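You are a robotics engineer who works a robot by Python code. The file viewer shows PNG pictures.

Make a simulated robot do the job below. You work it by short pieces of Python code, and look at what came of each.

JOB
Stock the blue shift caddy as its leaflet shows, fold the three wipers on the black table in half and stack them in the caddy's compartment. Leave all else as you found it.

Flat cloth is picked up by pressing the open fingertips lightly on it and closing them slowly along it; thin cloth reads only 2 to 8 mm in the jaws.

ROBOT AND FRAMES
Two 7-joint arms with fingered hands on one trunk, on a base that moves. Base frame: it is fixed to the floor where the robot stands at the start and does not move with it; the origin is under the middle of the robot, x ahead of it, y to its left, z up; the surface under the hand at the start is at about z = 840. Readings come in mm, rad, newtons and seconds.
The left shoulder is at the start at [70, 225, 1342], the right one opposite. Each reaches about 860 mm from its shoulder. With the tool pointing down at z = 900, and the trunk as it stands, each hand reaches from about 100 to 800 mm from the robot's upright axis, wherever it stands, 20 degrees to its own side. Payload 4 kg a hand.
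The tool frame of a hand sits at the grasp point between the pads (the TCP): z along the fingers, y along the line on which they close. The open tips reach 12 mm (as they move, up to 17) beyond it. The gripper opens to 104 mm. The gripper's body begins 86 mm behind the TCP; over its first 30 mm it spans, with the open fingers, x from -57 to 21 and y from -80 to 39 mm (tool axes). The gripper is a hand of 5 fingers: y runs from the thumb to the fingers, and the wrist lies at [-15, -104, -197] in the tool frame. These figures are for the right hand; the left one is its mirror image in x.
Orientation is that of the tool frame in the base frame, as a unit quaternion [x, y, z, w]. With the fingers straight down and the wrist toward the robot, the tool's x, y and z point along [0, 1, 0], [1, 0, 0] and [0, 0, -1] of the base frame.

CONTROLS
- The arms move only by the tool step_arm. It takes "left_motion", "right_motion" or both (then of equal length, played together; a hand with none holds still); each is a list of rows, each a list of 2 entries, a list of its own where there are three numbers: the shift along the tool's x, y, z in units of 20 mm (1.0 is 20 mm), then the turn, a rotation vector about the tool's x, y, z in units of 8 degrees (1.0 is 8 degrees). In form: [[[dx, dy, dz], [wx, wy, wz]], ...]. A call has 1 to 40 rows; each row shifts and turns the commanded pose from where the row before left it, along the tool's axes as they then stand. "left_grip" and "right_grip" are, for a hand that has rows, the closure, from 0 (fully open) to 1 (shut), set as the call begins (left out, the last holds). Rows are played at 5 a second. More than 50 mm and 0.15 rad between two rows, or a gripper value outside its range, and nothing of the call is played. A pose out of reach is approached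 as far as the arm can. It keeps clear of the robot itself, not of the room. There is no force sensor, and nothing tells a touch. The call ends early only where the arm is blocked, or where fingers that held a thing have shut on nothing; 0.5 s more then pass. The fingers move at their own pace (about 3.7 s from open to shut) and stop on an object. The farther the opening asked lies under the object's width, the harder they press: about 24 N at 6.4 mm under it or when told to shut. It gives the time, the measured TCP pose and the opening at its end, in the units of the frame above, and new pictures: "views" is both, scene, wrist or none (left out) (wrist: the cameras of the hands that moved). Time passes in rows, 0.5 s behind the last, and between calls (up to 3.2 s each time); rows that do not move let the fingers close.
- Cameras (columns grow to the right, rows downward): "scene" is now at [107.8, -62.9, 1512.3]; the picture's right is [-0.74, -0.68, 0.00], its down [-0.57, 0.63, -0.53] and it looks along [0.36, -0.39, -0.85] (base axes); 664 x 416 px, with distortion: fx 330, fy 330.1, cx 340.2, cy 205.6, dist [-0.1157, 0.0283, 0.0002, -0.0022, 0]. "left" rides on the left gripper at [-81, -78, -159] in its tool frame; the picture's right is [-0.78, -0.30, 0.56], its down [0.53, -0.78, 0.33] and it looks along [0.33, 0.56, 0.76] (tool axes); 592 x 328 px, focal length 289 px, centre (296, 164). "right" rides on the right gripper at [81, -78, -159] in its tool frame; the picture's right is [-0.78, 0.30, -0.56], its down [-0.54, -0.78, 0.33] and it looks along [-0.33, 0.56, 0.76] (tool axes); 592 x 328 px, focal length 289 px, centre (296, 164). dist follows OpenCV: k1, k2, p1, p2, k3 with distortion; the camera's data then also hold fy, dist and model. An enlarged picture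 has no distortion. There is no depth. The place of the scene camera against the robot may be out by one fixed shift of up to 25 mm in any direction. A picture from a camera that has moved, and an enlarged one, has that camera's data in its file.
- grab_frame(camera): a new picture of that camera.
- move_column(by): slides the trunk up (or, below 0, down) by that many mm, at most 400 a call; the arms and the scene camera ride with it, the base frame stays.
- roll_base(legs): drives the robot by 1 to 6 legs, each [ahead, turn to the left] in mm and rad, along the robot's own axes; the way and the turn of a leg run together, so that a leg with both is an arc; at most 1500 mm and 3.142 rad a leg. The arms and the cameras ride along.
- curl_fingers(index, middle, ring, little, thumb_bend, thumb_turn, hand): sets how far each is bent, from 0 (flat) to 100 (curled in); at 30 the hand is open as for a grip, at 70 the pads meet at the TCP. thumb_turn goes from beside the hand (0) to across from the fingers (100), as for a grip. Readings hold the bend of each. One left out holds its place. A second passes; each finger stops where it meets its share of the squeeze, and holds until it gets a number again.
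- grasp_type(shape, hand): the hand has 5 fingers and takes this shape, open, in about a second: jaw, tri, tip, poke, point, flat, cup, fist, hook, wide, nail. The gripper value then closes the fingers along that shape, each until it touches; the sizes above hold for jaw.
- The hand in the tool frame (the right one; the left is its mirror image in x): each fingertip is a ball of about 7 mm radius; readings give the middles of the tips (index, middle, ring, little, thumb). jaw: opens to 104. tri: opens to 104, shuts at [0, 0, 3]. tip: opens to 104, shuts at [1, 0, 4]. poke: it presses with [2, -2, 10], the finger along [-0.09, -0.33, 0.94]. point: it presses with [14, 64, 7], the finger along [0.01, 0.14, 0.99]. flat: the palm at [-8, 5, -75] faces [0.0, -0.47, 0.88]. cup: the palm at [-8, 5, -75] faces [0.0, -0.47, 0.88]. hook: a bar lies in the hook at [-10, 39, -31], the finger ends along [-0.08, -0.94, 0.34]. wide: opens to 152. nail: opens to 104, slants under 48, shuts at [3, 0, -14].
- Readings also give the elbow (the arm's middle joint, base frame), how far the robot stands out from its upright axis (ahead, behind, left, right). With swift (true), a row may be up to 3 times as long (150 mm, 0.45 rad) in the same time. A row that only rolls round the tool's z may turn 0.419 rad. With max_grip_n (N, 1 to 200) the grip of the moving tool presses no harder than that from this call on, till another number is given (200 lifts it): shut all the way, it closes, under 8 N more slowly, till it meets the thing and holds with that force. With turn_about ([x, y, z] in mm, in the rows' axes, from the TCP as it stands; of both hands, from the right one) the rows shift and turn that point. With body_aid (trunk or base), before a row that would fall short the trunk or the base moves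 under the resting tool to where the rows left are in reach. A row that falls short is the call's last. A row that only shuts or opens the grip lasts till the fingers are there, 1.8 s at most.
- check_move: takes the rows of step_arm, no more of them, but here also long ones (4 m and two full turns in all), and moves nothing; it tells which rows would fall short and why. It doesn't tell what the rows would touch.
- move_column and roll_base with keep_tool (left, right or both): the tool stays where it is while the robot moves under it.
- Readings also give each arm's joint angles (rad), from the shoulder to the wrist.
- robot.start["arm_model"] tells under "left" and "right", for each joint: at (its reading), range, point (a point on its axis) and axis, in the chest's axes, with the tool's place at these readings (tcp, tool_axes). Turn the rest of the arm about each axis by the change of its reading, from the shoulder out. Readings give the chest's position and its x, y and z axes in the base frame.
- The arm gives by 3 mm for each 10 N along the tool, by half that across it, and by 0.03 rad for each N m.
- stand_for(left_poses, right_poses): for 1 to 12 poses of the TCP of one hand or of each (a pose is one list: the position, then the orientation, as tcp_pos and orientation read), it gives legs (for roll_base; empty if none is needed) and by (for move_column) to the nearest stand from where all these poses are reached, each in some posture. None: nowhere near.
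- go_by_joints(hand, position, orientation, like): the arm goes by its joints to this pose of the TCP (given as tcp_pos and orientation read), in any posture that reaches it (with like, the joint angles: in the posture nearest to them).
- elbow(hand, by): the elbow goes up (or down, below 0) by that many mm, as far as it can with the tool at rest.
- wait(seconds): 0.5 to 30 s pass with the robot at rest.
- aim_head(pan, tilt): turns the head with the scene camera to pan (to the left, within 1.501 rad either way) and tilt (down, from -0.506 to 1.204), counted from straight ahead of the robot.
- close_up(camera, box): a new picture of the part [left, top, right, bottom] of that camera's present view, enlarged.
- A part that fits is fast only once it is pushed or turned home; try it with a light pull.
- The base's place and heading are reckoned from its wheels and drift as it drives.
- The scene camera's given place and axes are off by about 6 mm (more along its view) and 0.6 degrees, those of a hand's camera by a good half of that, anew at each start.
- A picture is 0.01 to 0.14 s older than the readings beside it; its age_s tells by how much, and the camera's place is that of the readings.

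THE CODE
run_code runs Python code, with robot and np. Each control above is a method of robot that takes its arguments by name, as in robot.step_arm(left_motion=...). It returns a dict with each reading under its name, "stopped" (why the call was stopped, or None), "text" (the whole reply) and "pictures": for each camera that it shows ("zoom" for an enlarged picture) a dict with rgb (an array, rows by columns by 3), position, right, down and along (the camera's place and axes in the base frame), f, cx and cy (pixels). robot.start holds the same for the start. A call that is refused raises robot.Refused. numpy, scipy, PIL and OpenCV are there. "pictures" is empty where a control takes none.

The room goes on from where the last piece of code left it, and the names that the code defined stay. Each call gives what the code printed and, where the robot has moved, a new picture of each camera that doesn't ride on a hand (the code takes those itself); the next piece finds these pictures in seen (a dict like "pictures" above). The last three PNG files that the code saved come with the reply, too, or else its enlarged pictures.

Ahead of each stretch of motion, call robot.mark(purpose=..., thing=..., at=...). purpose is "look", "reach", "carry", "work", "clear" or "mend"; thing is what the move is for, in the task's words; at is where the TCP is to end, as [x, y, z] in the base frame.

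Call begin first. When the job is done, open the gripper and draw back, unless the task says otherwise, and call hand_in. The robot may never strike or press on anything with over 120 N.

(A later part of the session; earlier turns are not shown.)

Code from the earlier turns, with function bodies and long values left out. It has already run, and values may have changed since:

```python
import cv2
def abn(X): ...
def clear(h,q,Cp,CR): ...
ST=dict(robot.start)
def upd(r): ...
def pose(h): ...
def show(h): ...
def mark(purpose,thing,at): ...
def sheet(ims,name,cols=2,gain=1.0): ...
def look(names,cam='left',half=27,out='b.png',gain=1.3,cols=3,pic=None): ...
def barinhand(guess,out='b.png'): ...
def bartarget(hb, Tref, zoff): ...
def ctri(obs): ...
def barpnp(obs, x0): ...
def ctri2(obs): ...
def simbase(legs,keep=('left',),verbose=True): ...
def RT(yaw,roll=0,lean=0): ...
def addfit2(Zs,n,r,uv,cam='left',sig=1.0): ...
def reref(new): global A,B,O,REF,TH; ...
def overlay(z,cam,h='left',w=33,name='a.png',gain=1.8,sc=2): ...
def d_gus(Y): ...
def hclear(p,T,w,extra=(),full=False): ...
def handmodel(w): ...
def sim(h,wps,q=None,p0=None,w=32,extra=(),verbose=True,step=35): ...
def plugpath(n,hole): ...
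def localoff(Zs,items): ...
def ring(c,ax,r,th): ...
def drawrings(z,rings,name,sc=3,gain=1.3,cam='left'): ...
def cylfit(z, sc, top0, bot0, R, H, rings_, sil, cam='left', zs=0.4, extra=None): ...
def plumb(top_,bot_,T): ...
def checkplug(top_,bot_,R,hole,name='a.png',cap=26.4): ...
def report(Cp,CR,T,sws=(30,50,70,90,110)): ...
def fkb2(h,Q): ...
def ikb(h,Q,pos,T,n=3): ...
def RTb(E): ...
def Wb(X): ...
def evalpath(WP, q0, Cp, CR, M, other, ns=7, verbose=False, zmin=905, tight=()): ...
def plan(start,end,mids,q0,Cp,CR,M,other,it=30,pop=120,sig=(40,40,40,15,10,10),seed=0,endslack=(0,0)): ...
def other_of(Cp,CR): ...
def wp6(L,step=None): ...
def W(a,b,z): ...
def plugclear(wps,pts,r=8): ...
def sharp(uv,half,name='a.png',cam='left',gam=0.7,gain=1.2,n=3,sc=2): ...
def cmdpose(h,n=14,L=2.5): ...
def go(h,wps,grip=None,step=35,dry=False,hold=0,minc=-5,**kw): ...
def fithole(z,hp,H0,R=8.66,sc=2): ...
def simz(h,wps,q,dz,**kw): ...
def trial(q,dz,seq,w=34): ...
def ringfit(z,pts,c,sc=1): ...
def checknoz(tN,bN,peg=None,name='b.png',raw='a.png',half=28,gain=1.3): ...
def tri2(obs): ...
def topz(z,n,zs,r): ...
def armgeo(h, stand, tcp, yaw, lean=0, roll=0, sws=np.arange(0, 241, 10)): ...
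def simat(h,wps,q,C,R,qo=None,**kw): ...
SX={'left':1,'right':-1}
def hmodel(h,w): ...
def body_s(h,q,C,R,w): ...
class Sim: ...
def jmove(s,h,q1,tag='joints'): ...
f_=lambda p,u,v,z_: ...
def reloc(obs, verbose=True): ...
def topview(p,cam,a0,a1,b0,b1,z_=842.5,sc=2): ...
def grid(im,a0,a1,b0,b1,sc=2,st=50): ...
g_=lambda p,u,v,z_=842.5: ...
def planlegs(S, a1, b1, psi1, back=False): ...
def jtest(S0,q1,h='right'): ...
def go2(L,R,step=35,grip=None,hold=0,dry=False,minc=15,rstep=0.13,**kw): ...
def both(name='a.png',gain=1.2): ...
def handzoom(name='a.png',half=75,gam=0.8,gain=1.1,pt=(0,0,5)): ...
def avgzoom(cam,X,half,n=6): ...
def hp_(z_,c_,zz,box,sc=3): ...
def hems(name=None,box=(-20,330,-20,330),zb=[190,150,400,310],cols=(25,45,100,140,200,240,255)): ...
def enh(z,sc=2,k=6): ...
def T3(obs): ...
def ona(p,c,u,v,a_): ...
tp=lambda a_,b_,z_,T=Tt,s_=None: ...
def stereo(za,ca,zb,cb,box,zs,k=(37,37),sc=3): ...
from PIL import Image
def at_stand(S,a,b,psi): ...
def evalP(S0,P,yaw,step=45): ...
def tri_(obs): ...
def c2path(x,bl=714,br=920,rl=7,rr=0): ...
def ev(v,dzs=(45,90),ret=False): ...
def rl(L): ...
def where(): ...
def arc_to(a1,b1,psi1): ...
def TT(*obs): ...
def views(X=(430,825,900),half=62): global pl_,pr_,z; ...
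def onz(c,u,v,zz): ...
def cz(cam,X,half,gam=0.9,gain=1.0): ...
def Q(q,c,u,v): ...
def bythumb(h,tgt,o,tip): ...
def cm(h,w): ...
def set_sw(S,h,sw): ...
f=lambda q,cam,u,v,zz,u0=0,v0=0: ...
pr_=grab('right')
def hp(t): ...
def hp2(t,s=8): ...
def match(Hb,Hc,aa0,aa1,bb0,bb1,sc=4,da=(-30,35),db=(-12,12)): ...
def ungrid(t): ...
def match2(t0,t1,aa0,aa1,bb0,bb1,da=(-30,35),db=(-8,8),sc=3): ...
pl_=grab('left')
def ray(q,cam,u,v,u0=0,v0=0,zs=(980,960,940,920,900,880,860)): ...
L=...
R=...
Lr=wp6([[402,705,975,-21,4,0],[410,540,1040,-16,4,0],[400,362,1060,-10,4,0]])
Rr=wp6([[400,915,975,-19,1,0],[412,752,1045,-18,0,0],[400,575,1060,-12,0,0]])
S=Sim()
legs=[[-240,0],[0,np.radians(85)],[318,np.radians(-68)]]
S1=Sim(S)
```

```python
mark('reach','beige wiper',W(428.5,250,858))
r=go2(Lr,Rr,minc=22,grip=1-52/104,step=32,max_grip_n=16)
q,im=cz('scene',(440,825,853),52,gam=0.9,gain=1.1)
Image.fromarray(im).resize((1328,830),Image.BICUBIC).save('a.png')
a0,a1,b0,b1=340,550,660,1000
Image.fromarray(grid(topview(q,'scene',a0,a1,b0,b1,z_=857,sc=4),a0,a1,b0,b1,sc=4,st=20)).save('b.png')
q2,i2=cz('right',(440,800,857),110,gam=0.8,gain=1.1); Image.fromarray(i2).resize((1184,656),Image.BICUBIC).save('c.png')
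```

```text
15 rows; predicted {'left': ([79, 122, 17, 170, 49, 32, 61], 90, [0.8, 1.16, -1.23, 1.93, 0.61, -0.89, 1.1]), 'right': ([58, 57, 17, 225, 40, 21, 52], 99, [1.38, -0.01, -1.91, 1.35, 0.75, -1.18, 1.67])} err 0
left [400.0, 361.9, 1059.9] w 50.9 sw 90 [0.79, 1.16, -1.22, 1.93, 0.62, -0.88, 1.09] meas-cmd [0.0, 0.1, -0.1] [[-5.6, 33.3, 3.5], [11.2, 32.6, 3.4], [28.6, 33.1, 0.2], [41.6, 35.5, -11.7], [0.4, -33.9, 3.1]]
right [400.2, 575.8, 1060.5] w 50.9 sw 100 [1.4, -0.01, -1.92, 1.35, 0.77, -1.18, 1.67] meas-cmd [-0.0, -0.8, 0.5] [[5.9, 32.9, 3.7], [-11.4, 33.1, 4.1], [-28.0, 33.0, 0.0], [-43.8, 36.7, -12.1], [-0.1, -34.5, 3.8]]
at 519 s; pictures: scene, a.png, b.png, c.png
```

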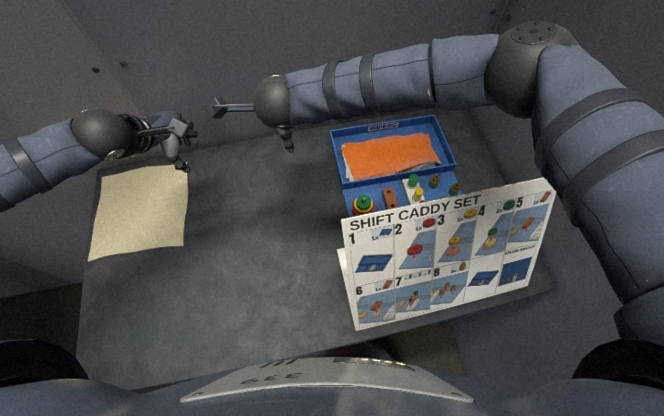

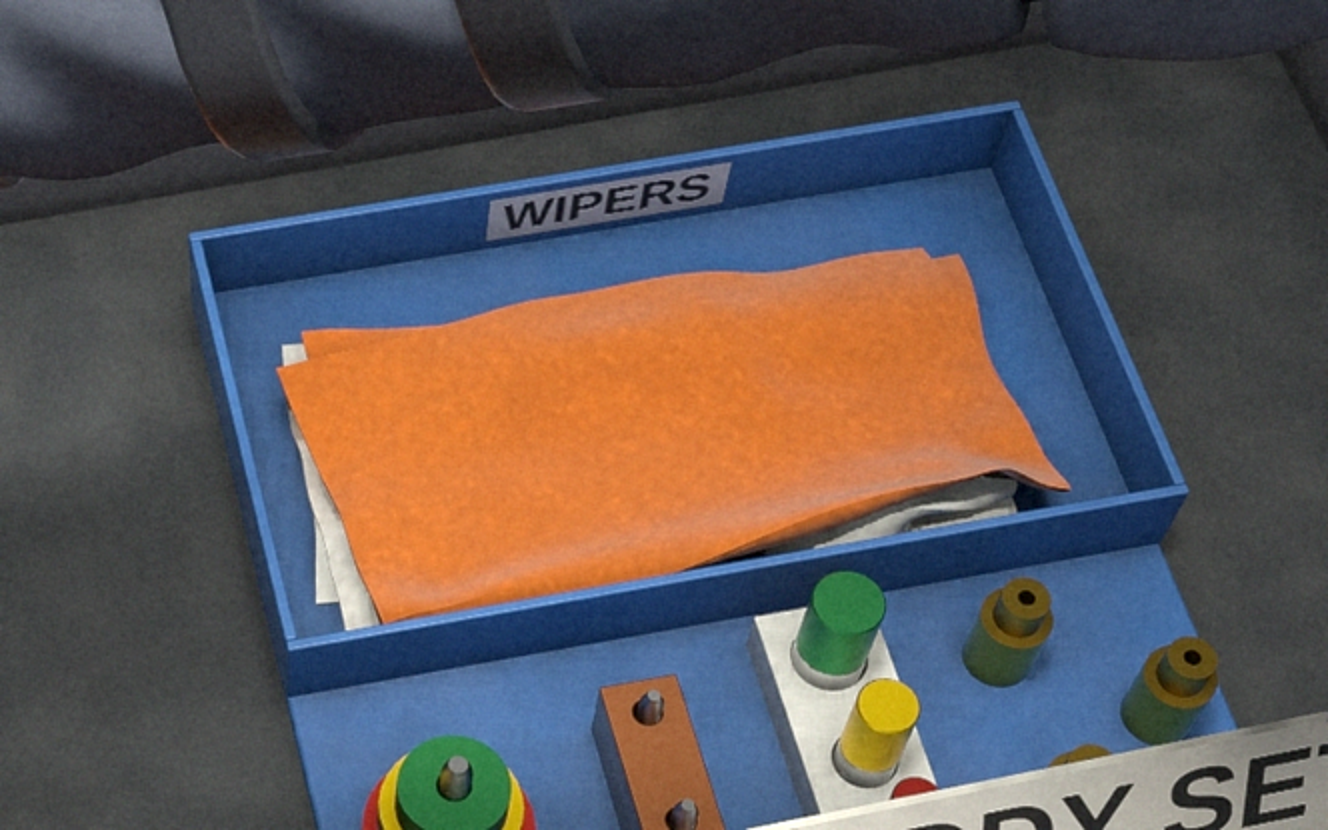

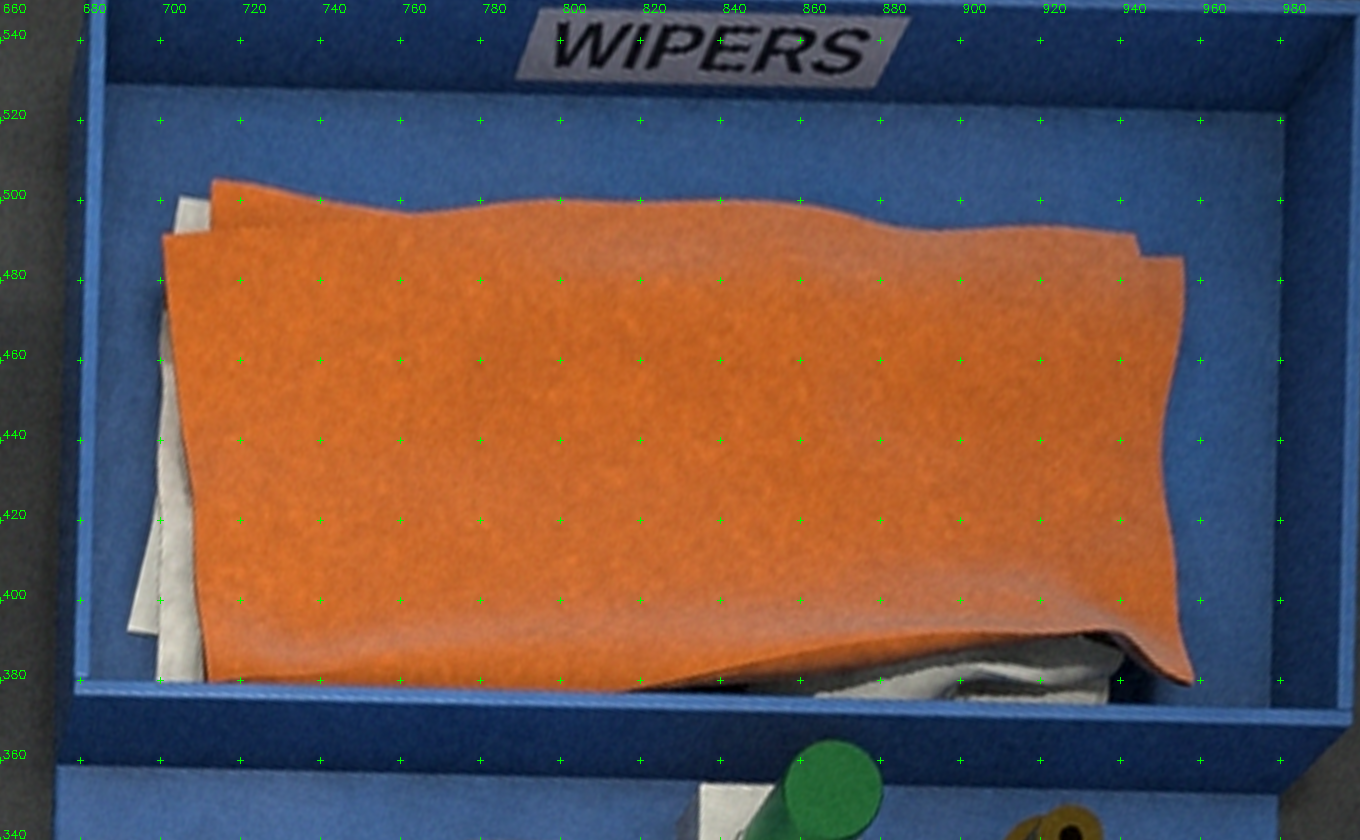

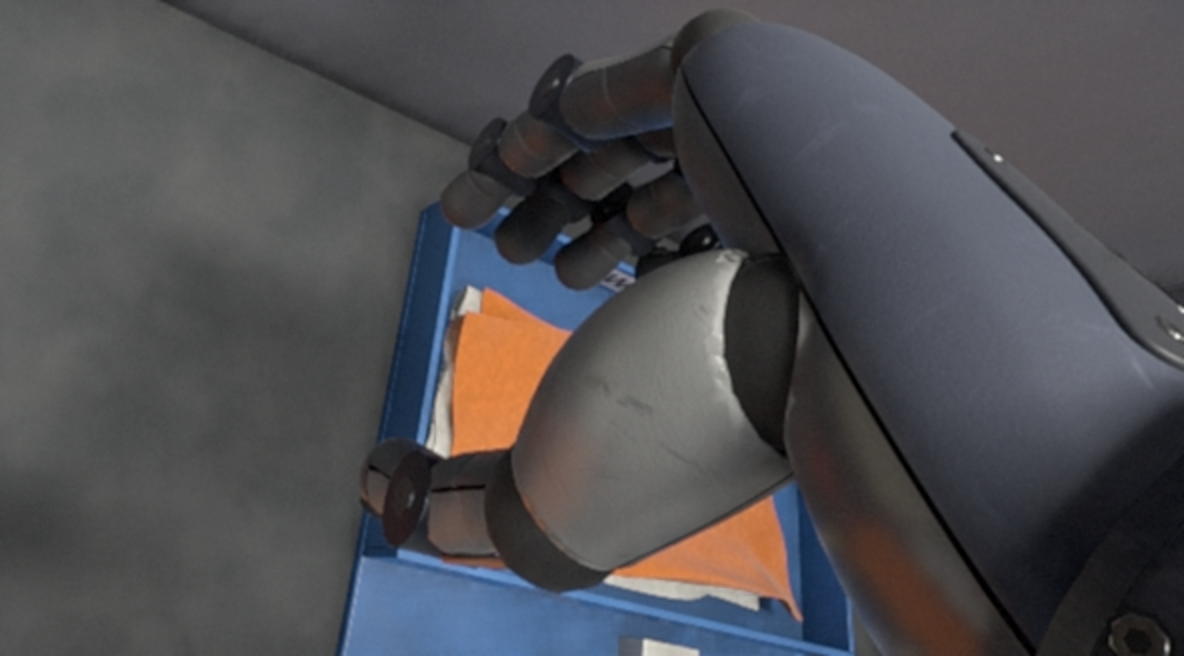

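```python
r=upd(robot.roll_base(legs=[[-240,0],[0,float(np.radians(85))],[322,float(np.radians(-68))]]))
print(r.get('stopped')); where()
Zs=look(['tBL','bFL','bFR','bNR','tFL','cBL','cML','lfTL'],cam='scene',half=20,cols=3)
```

```text
None
stand [-154.1  309.7 1438.3] 3.7
at 527 s; pictures: scene, b.png
```

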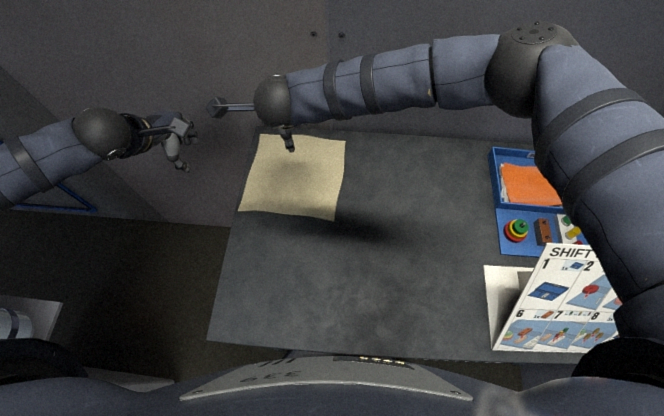

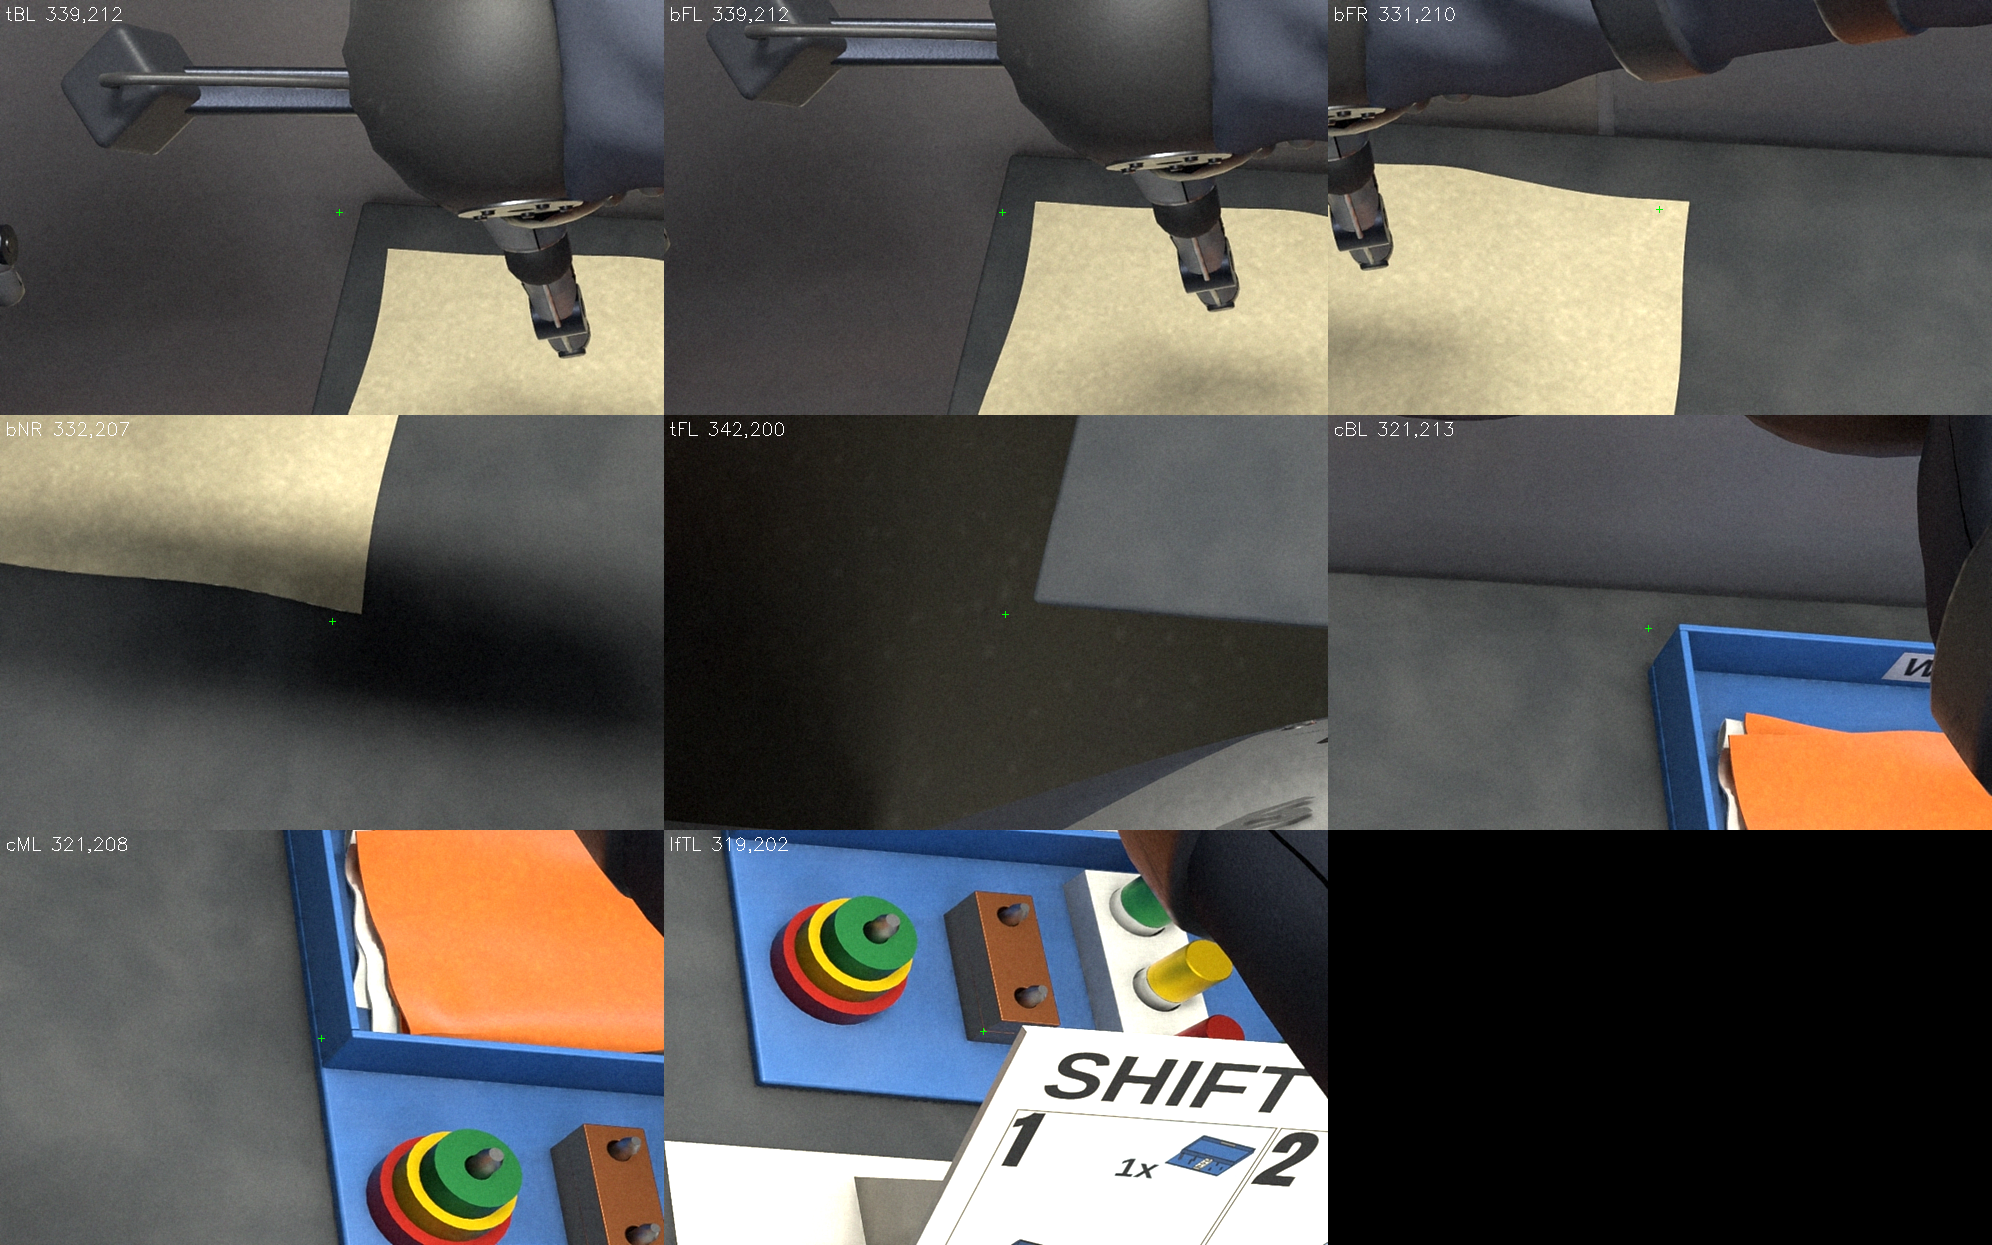

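```python
rl([('tBL',365,203),('bFL',1036,202),('bFR',1689,202),('bNR',362,613),('tFL',1036,600),('cBL',1680,625),('cML',351,1035),('lfTL',1023,1026)])
where()
CMD={h:cmdpose(h,n=20,L=2.0) for h in SX}
for h in SX: show(h)
q,im=cz('scene',(430,140,842),45,gam=1.0)
a0,a1,b0,b1=280,590,-20,300
Image.fromarray(grid(topview(q,'scene',a0,a1,b0,b1,sc=3),a0,a1,b0,b1,sc=3,st=20)).save('a.png')
```

```text
reloc [0.5, 9.6, 6.5] res mm [2.7, 0.4, -1.2, 0.6, 0.4, 0.5, 0.8, -0.2, 0.5, -0.7, -1.4, 0.5, -0.1, 0.0, -0.7, -0.1]
stand [-159.   299.7 1438.3] 4.1
cmd-meas [-0.17, -0.36, -0.23] [0.08, 0.05, -0.01] res 0.42 20
cmd-meas [-0.21, 0.69, 0.09] [-0.02, 0.17, -0.06] res 0.44 20
left abz [ 333.2  -38.1 1059.7] yaw 6.8 tilt 3.9 w 50.9 q [0.79, 1.16, -1.22, 1.93, 0.62, -0.89, 1.09] ((573, 'cam'), (211, 'fing'), array([ -15., -232., 1337.])) chest z 1438.3
right abz [ 395.3  166.6 1060.3] yaw 4.7 tilt 0.2 w 50.9 q [1.39, -0.01, -1.92, 1.35, 0.77, -1.18, 1.67] ((245, 'upper'), (147, 'fing'), array([ 248.,  474., 1373.])) chest z 1438.3
at 527 s; pictures: scene, a.png
```

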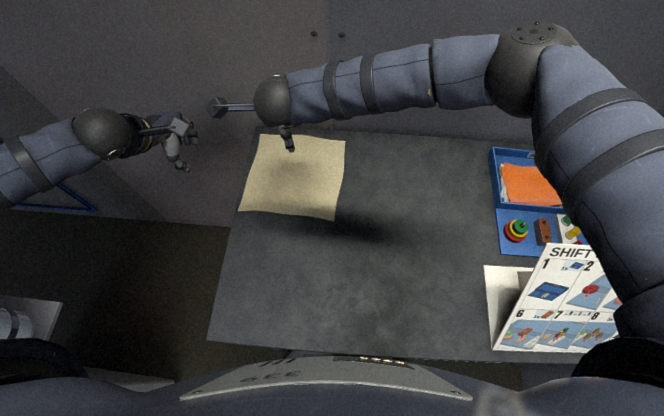

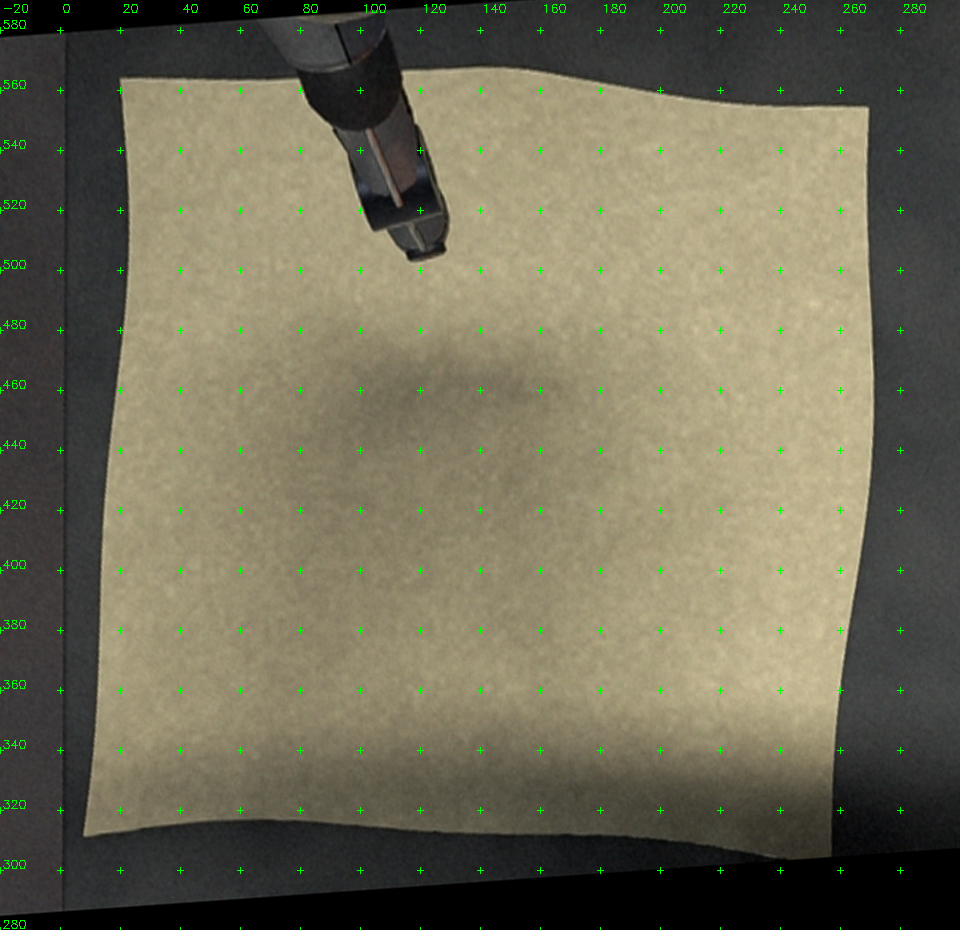

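```python
oL=(-7,0,0.4); oR=(-6,0,0.5)
L=wp6([[420,28,950,-5,3,0],[439.5,38,885,-7,1,0.4]],step=28)+wp6([[439.5,38,859,*oL]],step=14)
R=wp6([[424,242,950,-6,0,0],[429,249,885,-6,0,0.5]],step=28)+wp6([[429,249,859,*oR]],step=14)
S=Sim(); S.arms(L,R)
for sw in (30,45,60,80):
    S1=Sim(S); set_sw(S1,'right',sw); print(sw,clear('right',S1.q['right'],S1.C,S1.R))
```

```text
arms0 | stand [-159.0, 300.0, 1438.0] 4 err 0
    l [420, 28, 950] y-5 leaf/wall/oth/body/lim/sv/q6 [530, 114, 10, 266, 64, 26, 83] sw 83 [0.83, 0.74, -1.33, 1.38, 0.64, -0.65, 0.8]
    r [424, 242, 950] y-6 leaf/wall/oth/body/lim/sv/q6 [188, 112, 10, 215, 40, 34, 54] sw 101 [1.2, 0.05, -2.01, 1.15, 0.63, -1.05, 1.81]
arms1 | stand [-159.0, 300.0, 1438.0] 4 err 0
    l [440, 38, 885] y-7 leaf/wall/oth/body/lim/sv/q6 [525, 95, 1, 239, 96, 20, 109] sw 83 [0.8, 0.56, -1.38, 1.07, 0.63, -0.49, 0.72]
    r [429, 249, 885] y-6 leaf/wall/oth/body/lim/sv/q6 [166, 107, 1, 193, 37, 27, 68] sw 101 [1.07, -0.03, -2.05, 0.89, 0.57, -0.9, 1.81]
arms2 | stand [-159.0, 300.0, 1438.0] 4 err 0
    l [440, 38, 859] y-7 leaf/wall/oth/body/lim/sv/q6 [525, 95, -2, 227, 90, 17, 124] sw 83 [0.78, 0.5, -1.38, 0.95, 0.6, -0.43, 0.71]
    r [429, 249, 859] y-6 leaf/wall/oth/body/lim/sv/q6 [163, 107, -2, 179, 32, 22, 83] sw 101 [1.0, -0.08, -2.06, 0.74, 0.56, -0.83, 1.79]
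30 ((136, 'upper'), (116, 'fing'), array([ 101.,  440., 1169.]))
45 ((114, 'upper'), (116, 'fing'), array([ 136.,  464., 1188.]))
60 ((115, 'upper'), (116, 'fing'), array([ 153.,  468., 1202.]))
80 ((128, 'upper'), (116, 'fing'), array([ 174.,  467., 1226.]))
at 527 s; pictures: none, as the robot has not moved
```

```python
oL=(-9,0,0.4); oR=(-8.5,0,0.5)
L=wp6([[420,28,950,-6,3,0],[439.5,38,885,-9,1,0.4]],step=28)+wp6([[439.5,38,858,*oL]],step=14)
R=wp6([[424,242,950,-7,0,0],[429,249,885,-8.5,0,0.5]],step=28)+wp6([[429,249,858,*oR]],step=14)
r=go2(L,R,minc=20)
views((432,145,845),half=62)
for h in SX: p,T=pose(h); print(abn(p+np.array(ST[h+'_fingertips'])@T.T).round(1).tolist())
A0,A1,B0,B1=290,580,0,290
old=[topview(pl_,'left',A0,A1,B0,B1,sc=3),topview(pr_,'right',A0,A1,B0,B1,sc=3)]
sheet([grid(i.copy(),A0,A1,B0,B1,sc=3,st=20) for i in old],'a.png',cols=2)
```

```text
11 rows; predicted {'left': ([527, 95, 0, 229, 64, 16, 83], 84, [0.79, 0.5, -1.41, 0.94, 0.67, -0.4, 0.65]), 'right': ([166, 107, 0, 177, 30, 22, 53], 100, [0.99, -0.1, -2.05, 0.71, 0.57, -0.85, 1.81])} err 0
left [440.3, 37.9, 858.7] w 50.9 sw 84 [0.79, 0.5, -1.41, 0.94, 0.66, -0.39, 0.66] meas-cmd [0.8, -0.1, 0.7] [[-5.6, 33.3, 3.5], [11.2, 32.6, 3.4], [28.6, 33.1, 0.2], [41.6, 35.5, -11.7], [0.4, -33.9, 3.1]]
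right [429.8, 249.3, 857.7] w 50.9 sw 89 [0.93, -0.08, -1.87, 0.71, 0.44, -0.88, 1.73] meas-cmd [0.7, -0.5, -0.3] [[5.9, 32.9, 3.7], [-11.4, 33.1, 4.1], [-28.0, 33.0, 0.0], [-43.8, 36.7, -12.1], [-0.1, -34.5, 3.8]]
[[472.3, 48.6, 855.7], [474.2, 31.8, 855.7], [477.4, 14.7, 858.8], [481.6, 2.1, 870.6], [406.9, 32.3, 855.2]]
[[463.3, 248.3, 854.4], [460.9, 265.5, 853.9], [458.3, 281.9, 858.0], [459.5, 298.1, 870.1], [395.7, 244.2, 853.5]]
at 530 s; pictures: scene, c.png, b.png, a.png
```

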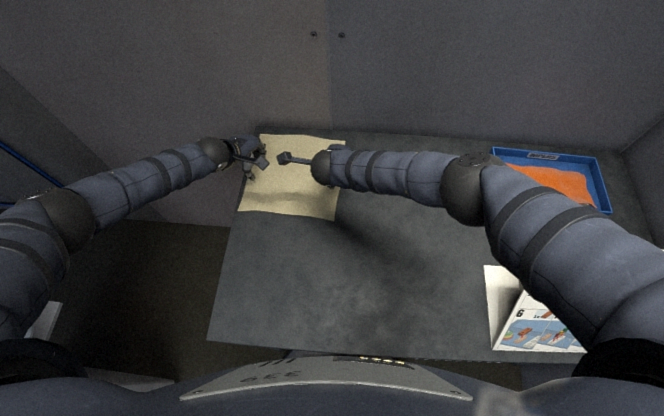

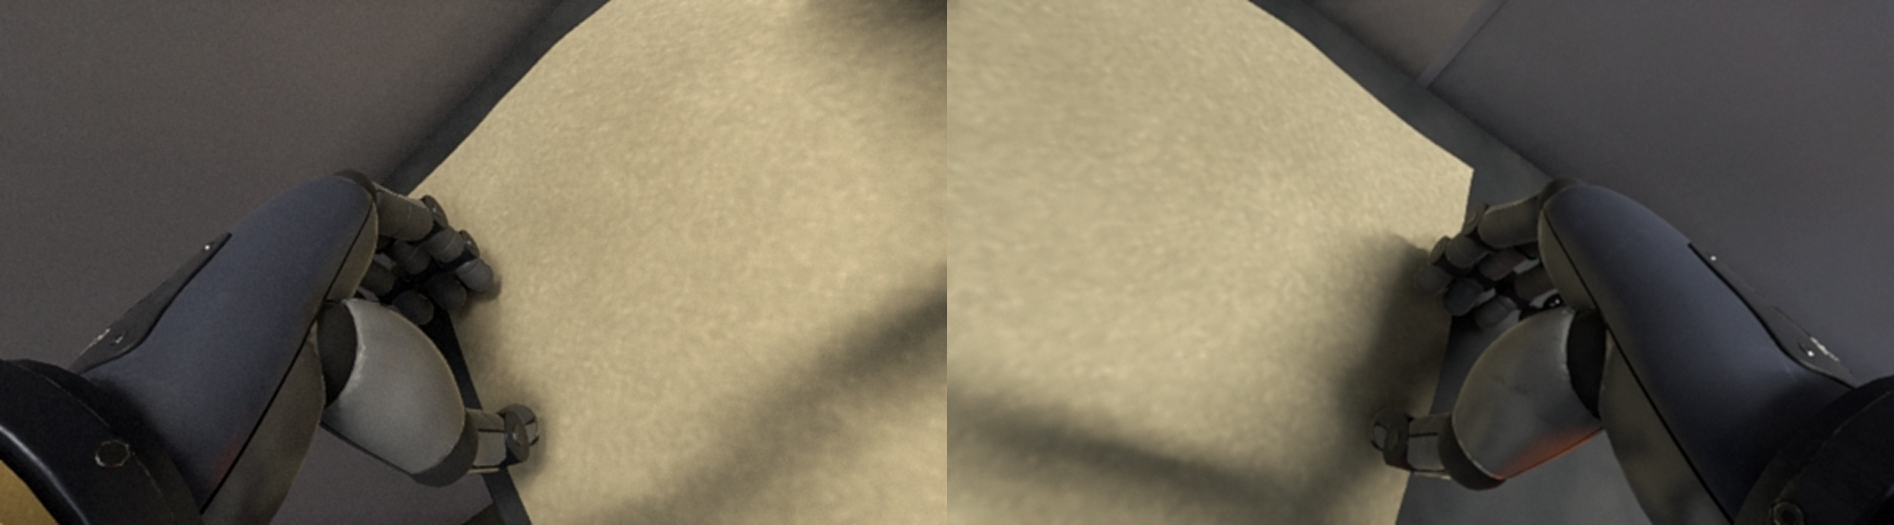

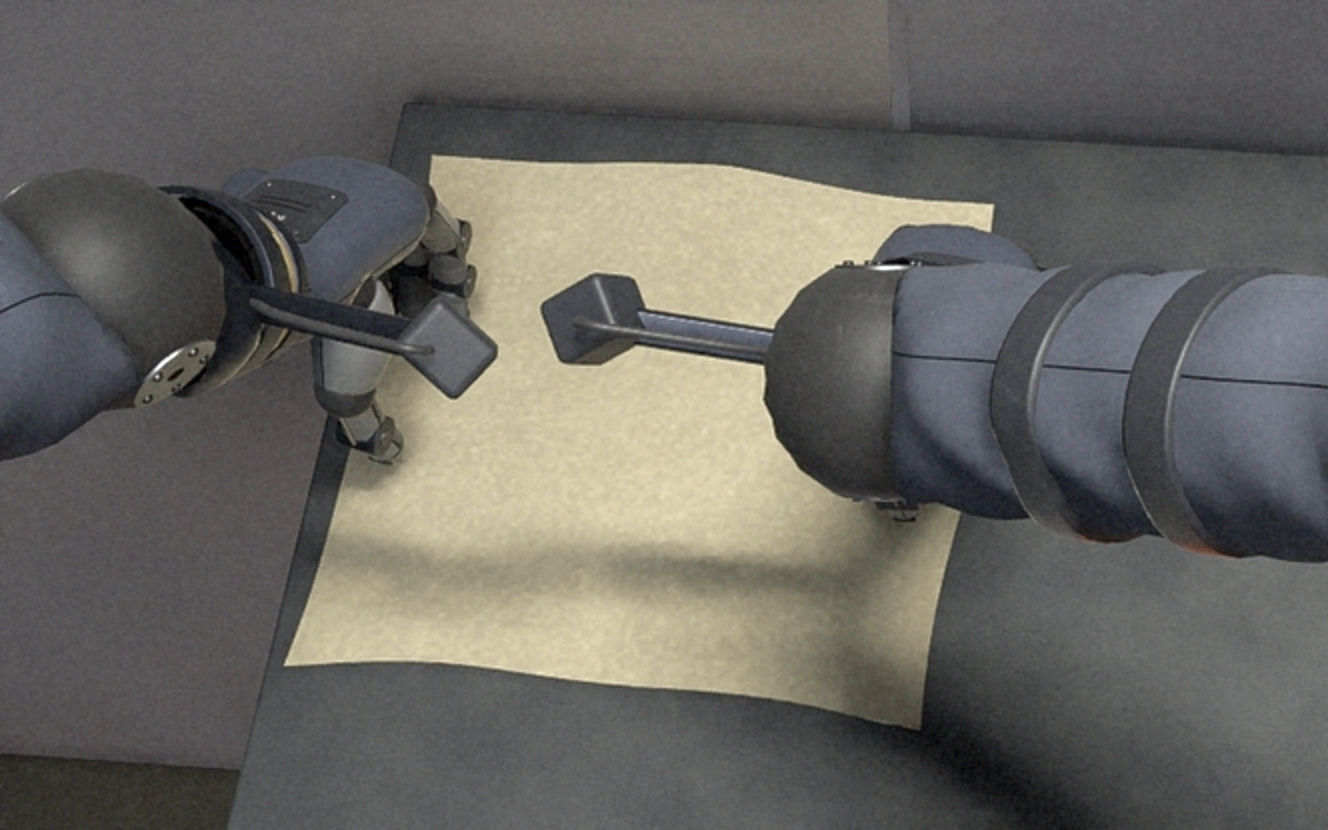

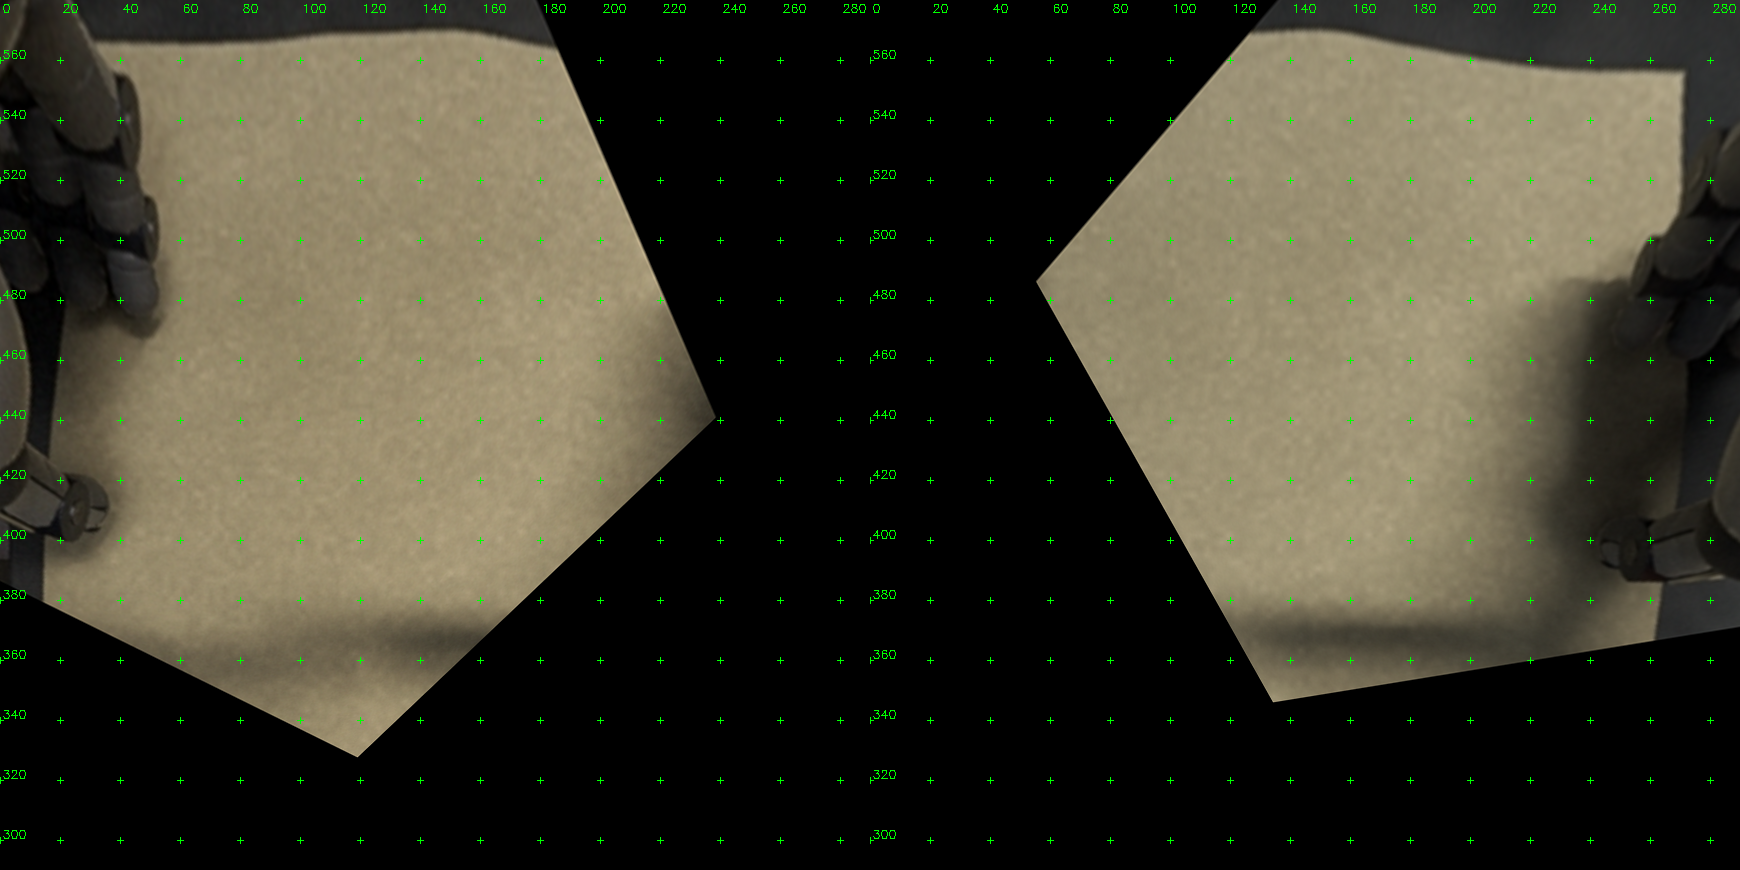

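```python
oL=(-9,-0.3,0.0); oR=(-8.5,0,0.25)
r=go2(wp6([[440.3,38,849.4,*oL]],step=5),wp6([[430,249,850.1,*oR]],step=5),minc=20)
for h in SX: p,T=pose(h); print(abn(p+np.array(ST[h+'_fingertips'])@T.T).round(1).tolist())
```

```text
2 rows; predicted {'left': ([528, 94, -1, 226, 85, 15, 132], 85, [0.79, 0.47, -1.43, 0.88, 0.69, -0.38, 0.63]), 'right': ([155, 106, -1, 165, 30, 20, 85], 89, [0.91, -0.1, -1.87, 0.65, 0.45, -0.85, 1.71])} err 0
left [440.5, 37.8, 852.2] w 51.1 sw 85 [0.79, 0.48, -1.42, 0.89, 0.69, -0.38, 0.64] meas-cmd [0.3, 0.1, 2.8] [[-5.6, 33.3, 3.5], [11.2, 32.6, 3.4], [28.6, 33.1, 0.2], [41.6, 35.5, -11.7], [0.4, -33.9, 3.1]]
right [431.0, 249.1, 852.8] w 51.3 sw 84 [0.89, -0.09, -1.8, 0.65, 0.39, -0.86, 1.69] meas-cmd [0.9, -0.4, 2.7] [[5.9, 32.9, 3.7], [-11.4, 33.1, 4.1], [-28.0, 33.0, 0.0], [-43.8, 36.7, -12.1], [0.4, -33.2, 2.5]]
[[472.6, 48.4, 848.9], [474.5, 31.7, 849.0], [477.7, 14.6, 852.3], [482.0, 2.1, 864.3], [407.1, 32.1, 848.9]]
[[464.5, 248.1, 849.5], [462.1, 265.2, 849.0], [459.5, 281.7, 853.1], [460.7, 297.9, 865.1], [398.3, 243.7, 849.9]]
at 531 s; pictures: scene
```

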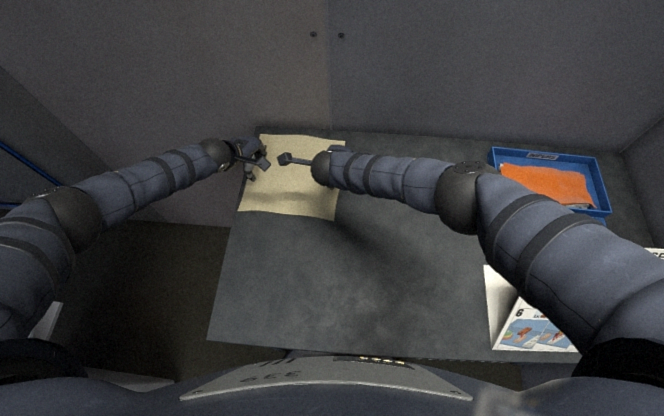

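```python
r=go2(wp6([[440.3,38,849.4,*oL]]),wp6([[430,249,850.2,*oR]]),minc=20,grip=1-12.5/104,hold=8,max_grip_n=16)
for h in SX: p,T=pose(h); print(abn(p+np.array(ST[h+'_fingertips'])@T.T).round(1).tolist())
handzoom('a.png',half=70,gain=1.25)
views((432,145,845),half=62)
```

```text
9 rows; predicted {'left': ([528, 103, -1, 225, 84, 14, 133], 85, [0.8, 0.47, -1.43, 0.87, 0.71, -0.37, 0.62]), 'right': ([152, 116, -1, 161, 30, 20, 85], 84, [0.89, -0.1, -1.8, 0.63, 0.4, -0.85, 1.67])} err 0
left [441.0, 38.2, 852.1] w 6.8 sw 85 [0.79, 0.48, -1.42, 0.89, 0.69, -0.38, 0.63] meas-cmd [0.6, -0.5, 2.7] [[-5.6, 6.6, 4.3], [11.1, 10.2, 4.3], [28.4, 3.7, 1.0], [42.7, 5.4, -11.8], [0.5, -12.4, 3.0]]
right [432.4, 249.7, 852.6] w 6.3 sw 84 [0.89, -0.1, -1.8, 0.64, 0.39, -0.86, 1.68] meas-cmd [2.0, -1.5, 2.4] [[5.4, 6.0, 4.1], [-10.7, 11.8, 3.0], [-28.9, 2.4, -0.4], [-42.3, 5.1, -11.8], [-0.6, -10.9, 3.6]]
[[446.7, 44.8, 847.8], [452.8, 28.8, 847.9], [449.1, 10.7, 851.2], [452.9, -3.1, 864.0], [428.9, 35.8, 849.0]]
[[439.2, 245.3, 848.6], [442.5, 262.1, 849.7], [430.5, 278.7, 853.0], [431.1, 292.3, 864.4], [421.6, 248.7, 848.9]]
at 534 s; pictures: scene, a.png, c.png, b.png
```

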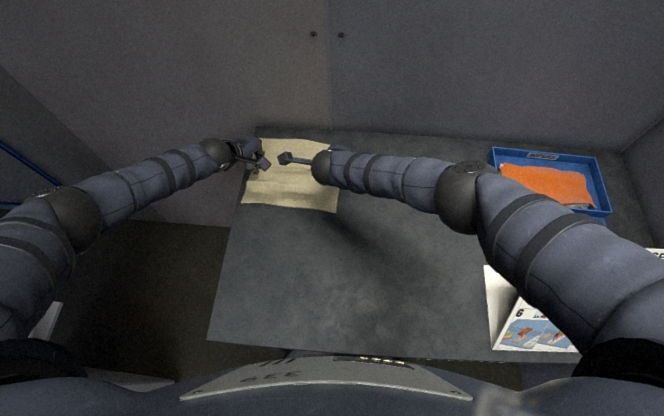

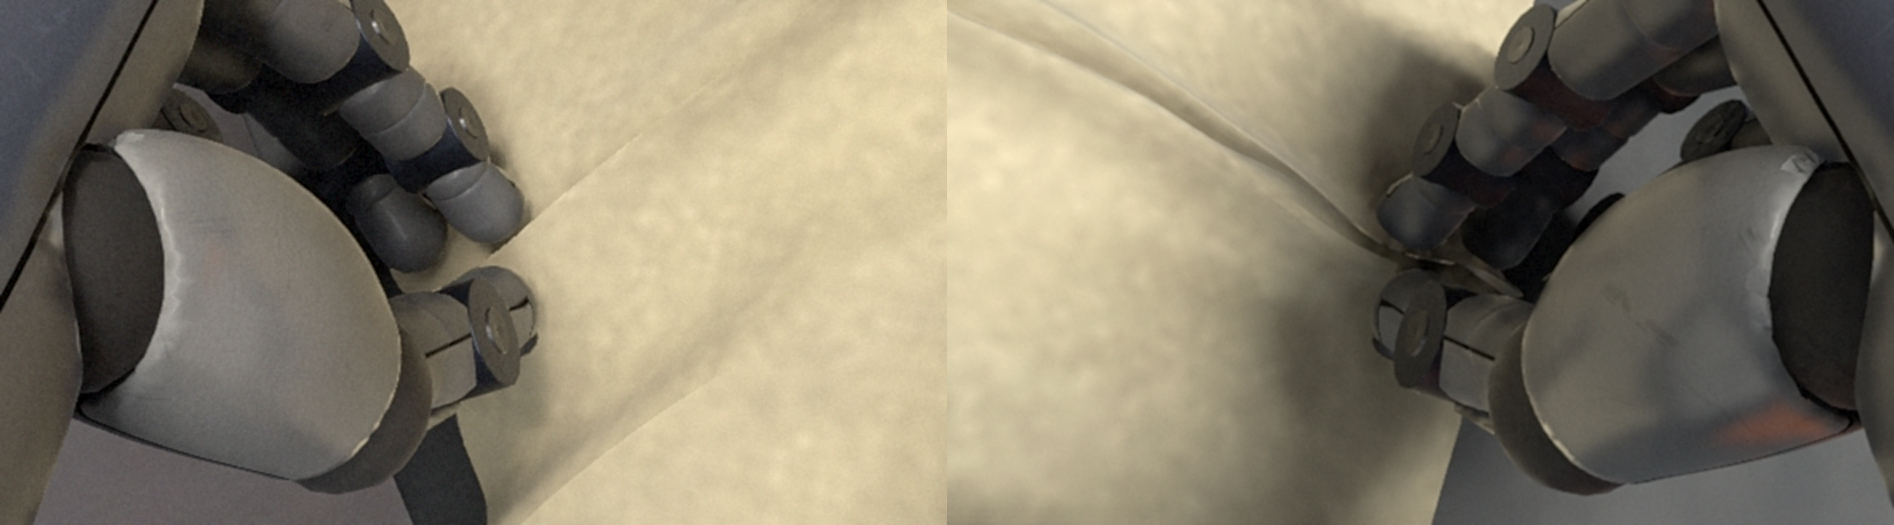

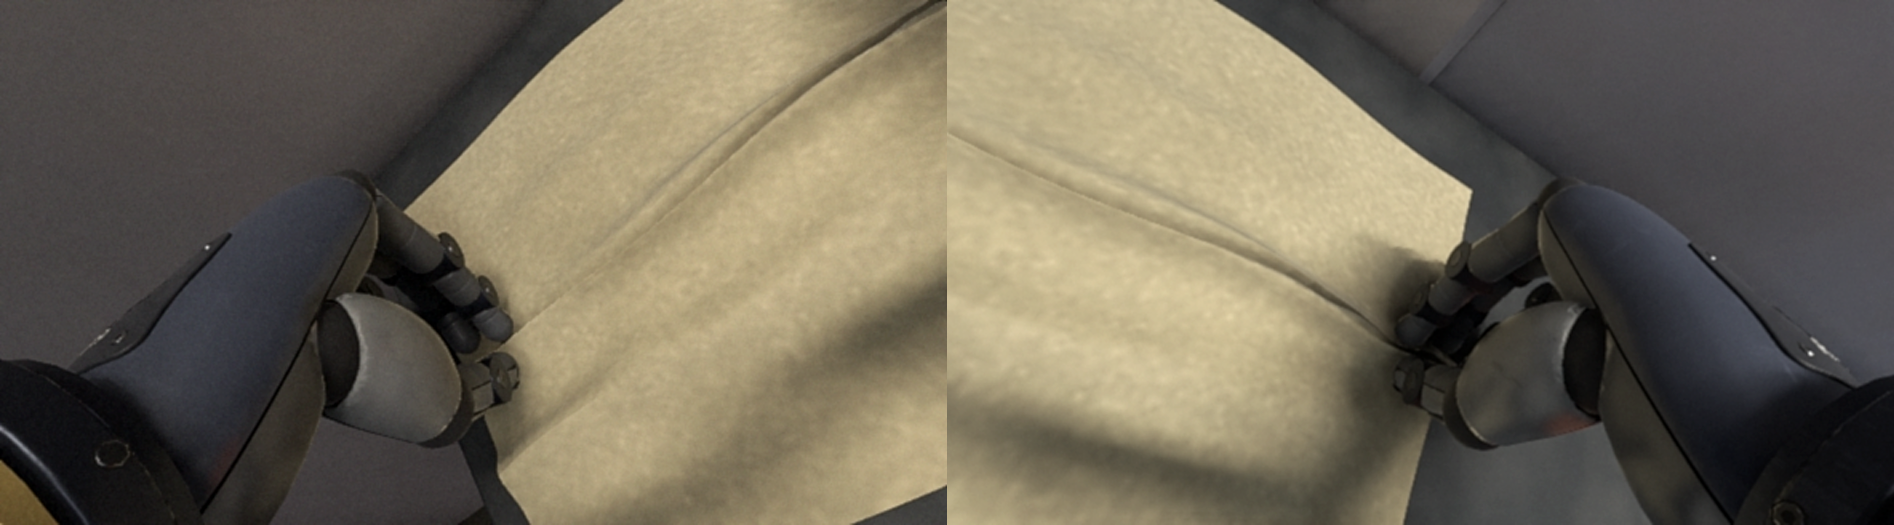

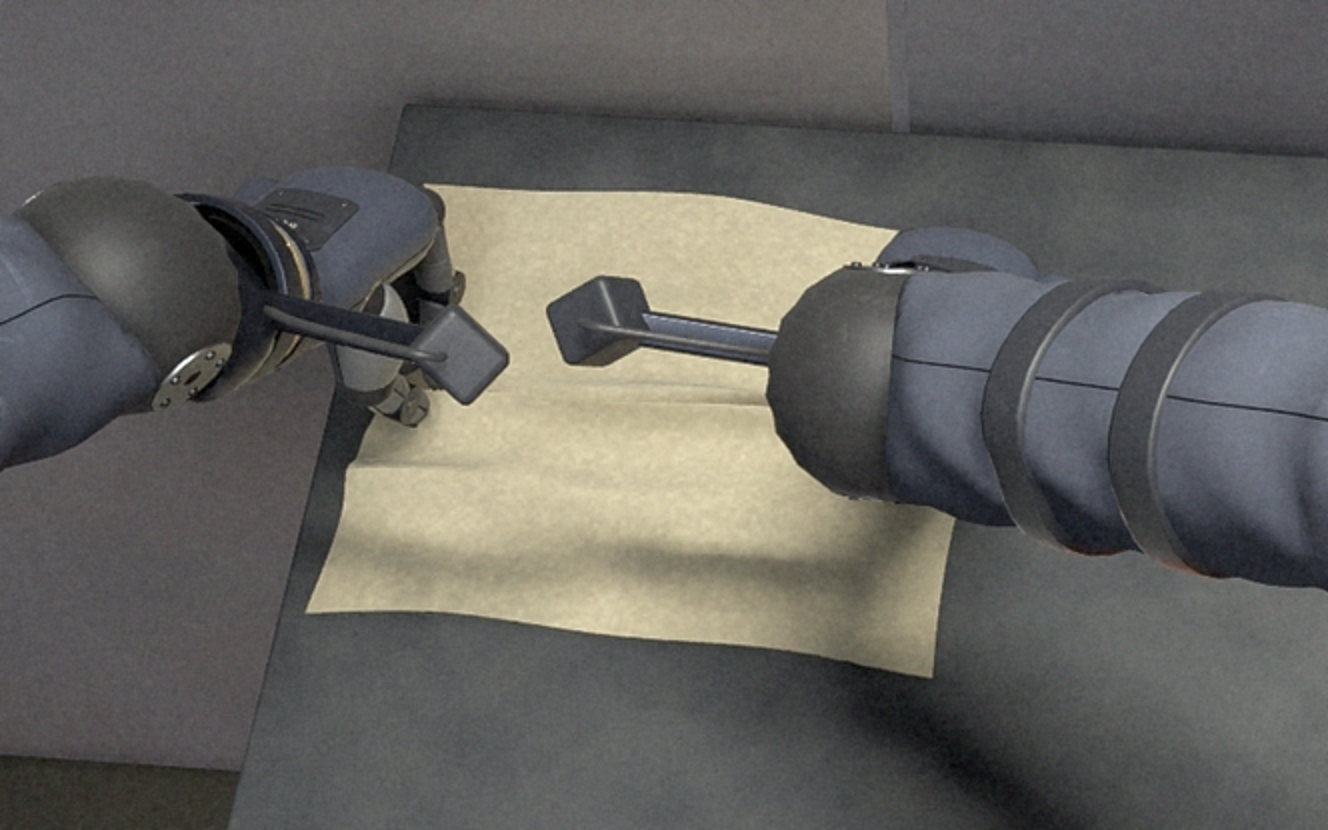

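```python
def enh(q,lo=1,hi=99):
    g=q['rgb'].astype(float); a,b=np.percentile(g.mean(2),[25,99.5]); return np.clip((g-a*0.75)/(b-a*0.75)*245,0,255).astype('uint8')
q1,_=cz('left',(435,45,848),48); q2,_=cz('scene',(432,45,848),14); q3,_=cz('left',(440,120,848),60); q4,_=cz('right',(432,240,850),48)
sheet([cv2.resize(enh(q),(947,525),interpolation=cv2.INTER_CUBIC) for q in (q1,q2,q3,q4)],'a.png',cols=2)
new=[topview(pl_,'left',A0,A1,B0,B1,sc=3),topview(pr_,'right',A0,A1,B0,B1,sc=3)]
sheet([grid(enh({'rgb':i}),A0,A1,B0,B1,sc=3,st=20) for i in new],'b.png',cols=2)
for box in [(385,405,55,85),(400,420,45,75),(480,510,60,90),(470,490,58,85)]: print('L',box,match2(old[0],new[0],*box))
print(onz('s',305,613,842.5),onz('s',425,184,842.5),onz('s',933,677,842.5),onz('r',1472,190,842.5))
```

```text
L (385, 405, 55, 85) [(15.7, 3.3, 0.28), (-10.3, -8.0, 0.25)]
L (400, 420, 45, 75) [(14.3, 2.7, 0.64), (7.7, -5.7, 0.23)]
L (480, 510, 60, 90) [(-13.7, -2.3, 0.57), (-21.7, -2.3, 0.24)]
L (470, 490, 58, 85) [(-13.0, -2.7, 0.56), (-5.3, 3.3, 0.25)]
[334.9, 10.6, 842.5] [548.7, 19.0, 842.5] [324.4, 260.4, 842.5] [537.4, 269.8, 842.5]
at 534 s; pictures: a.png, b.png
```

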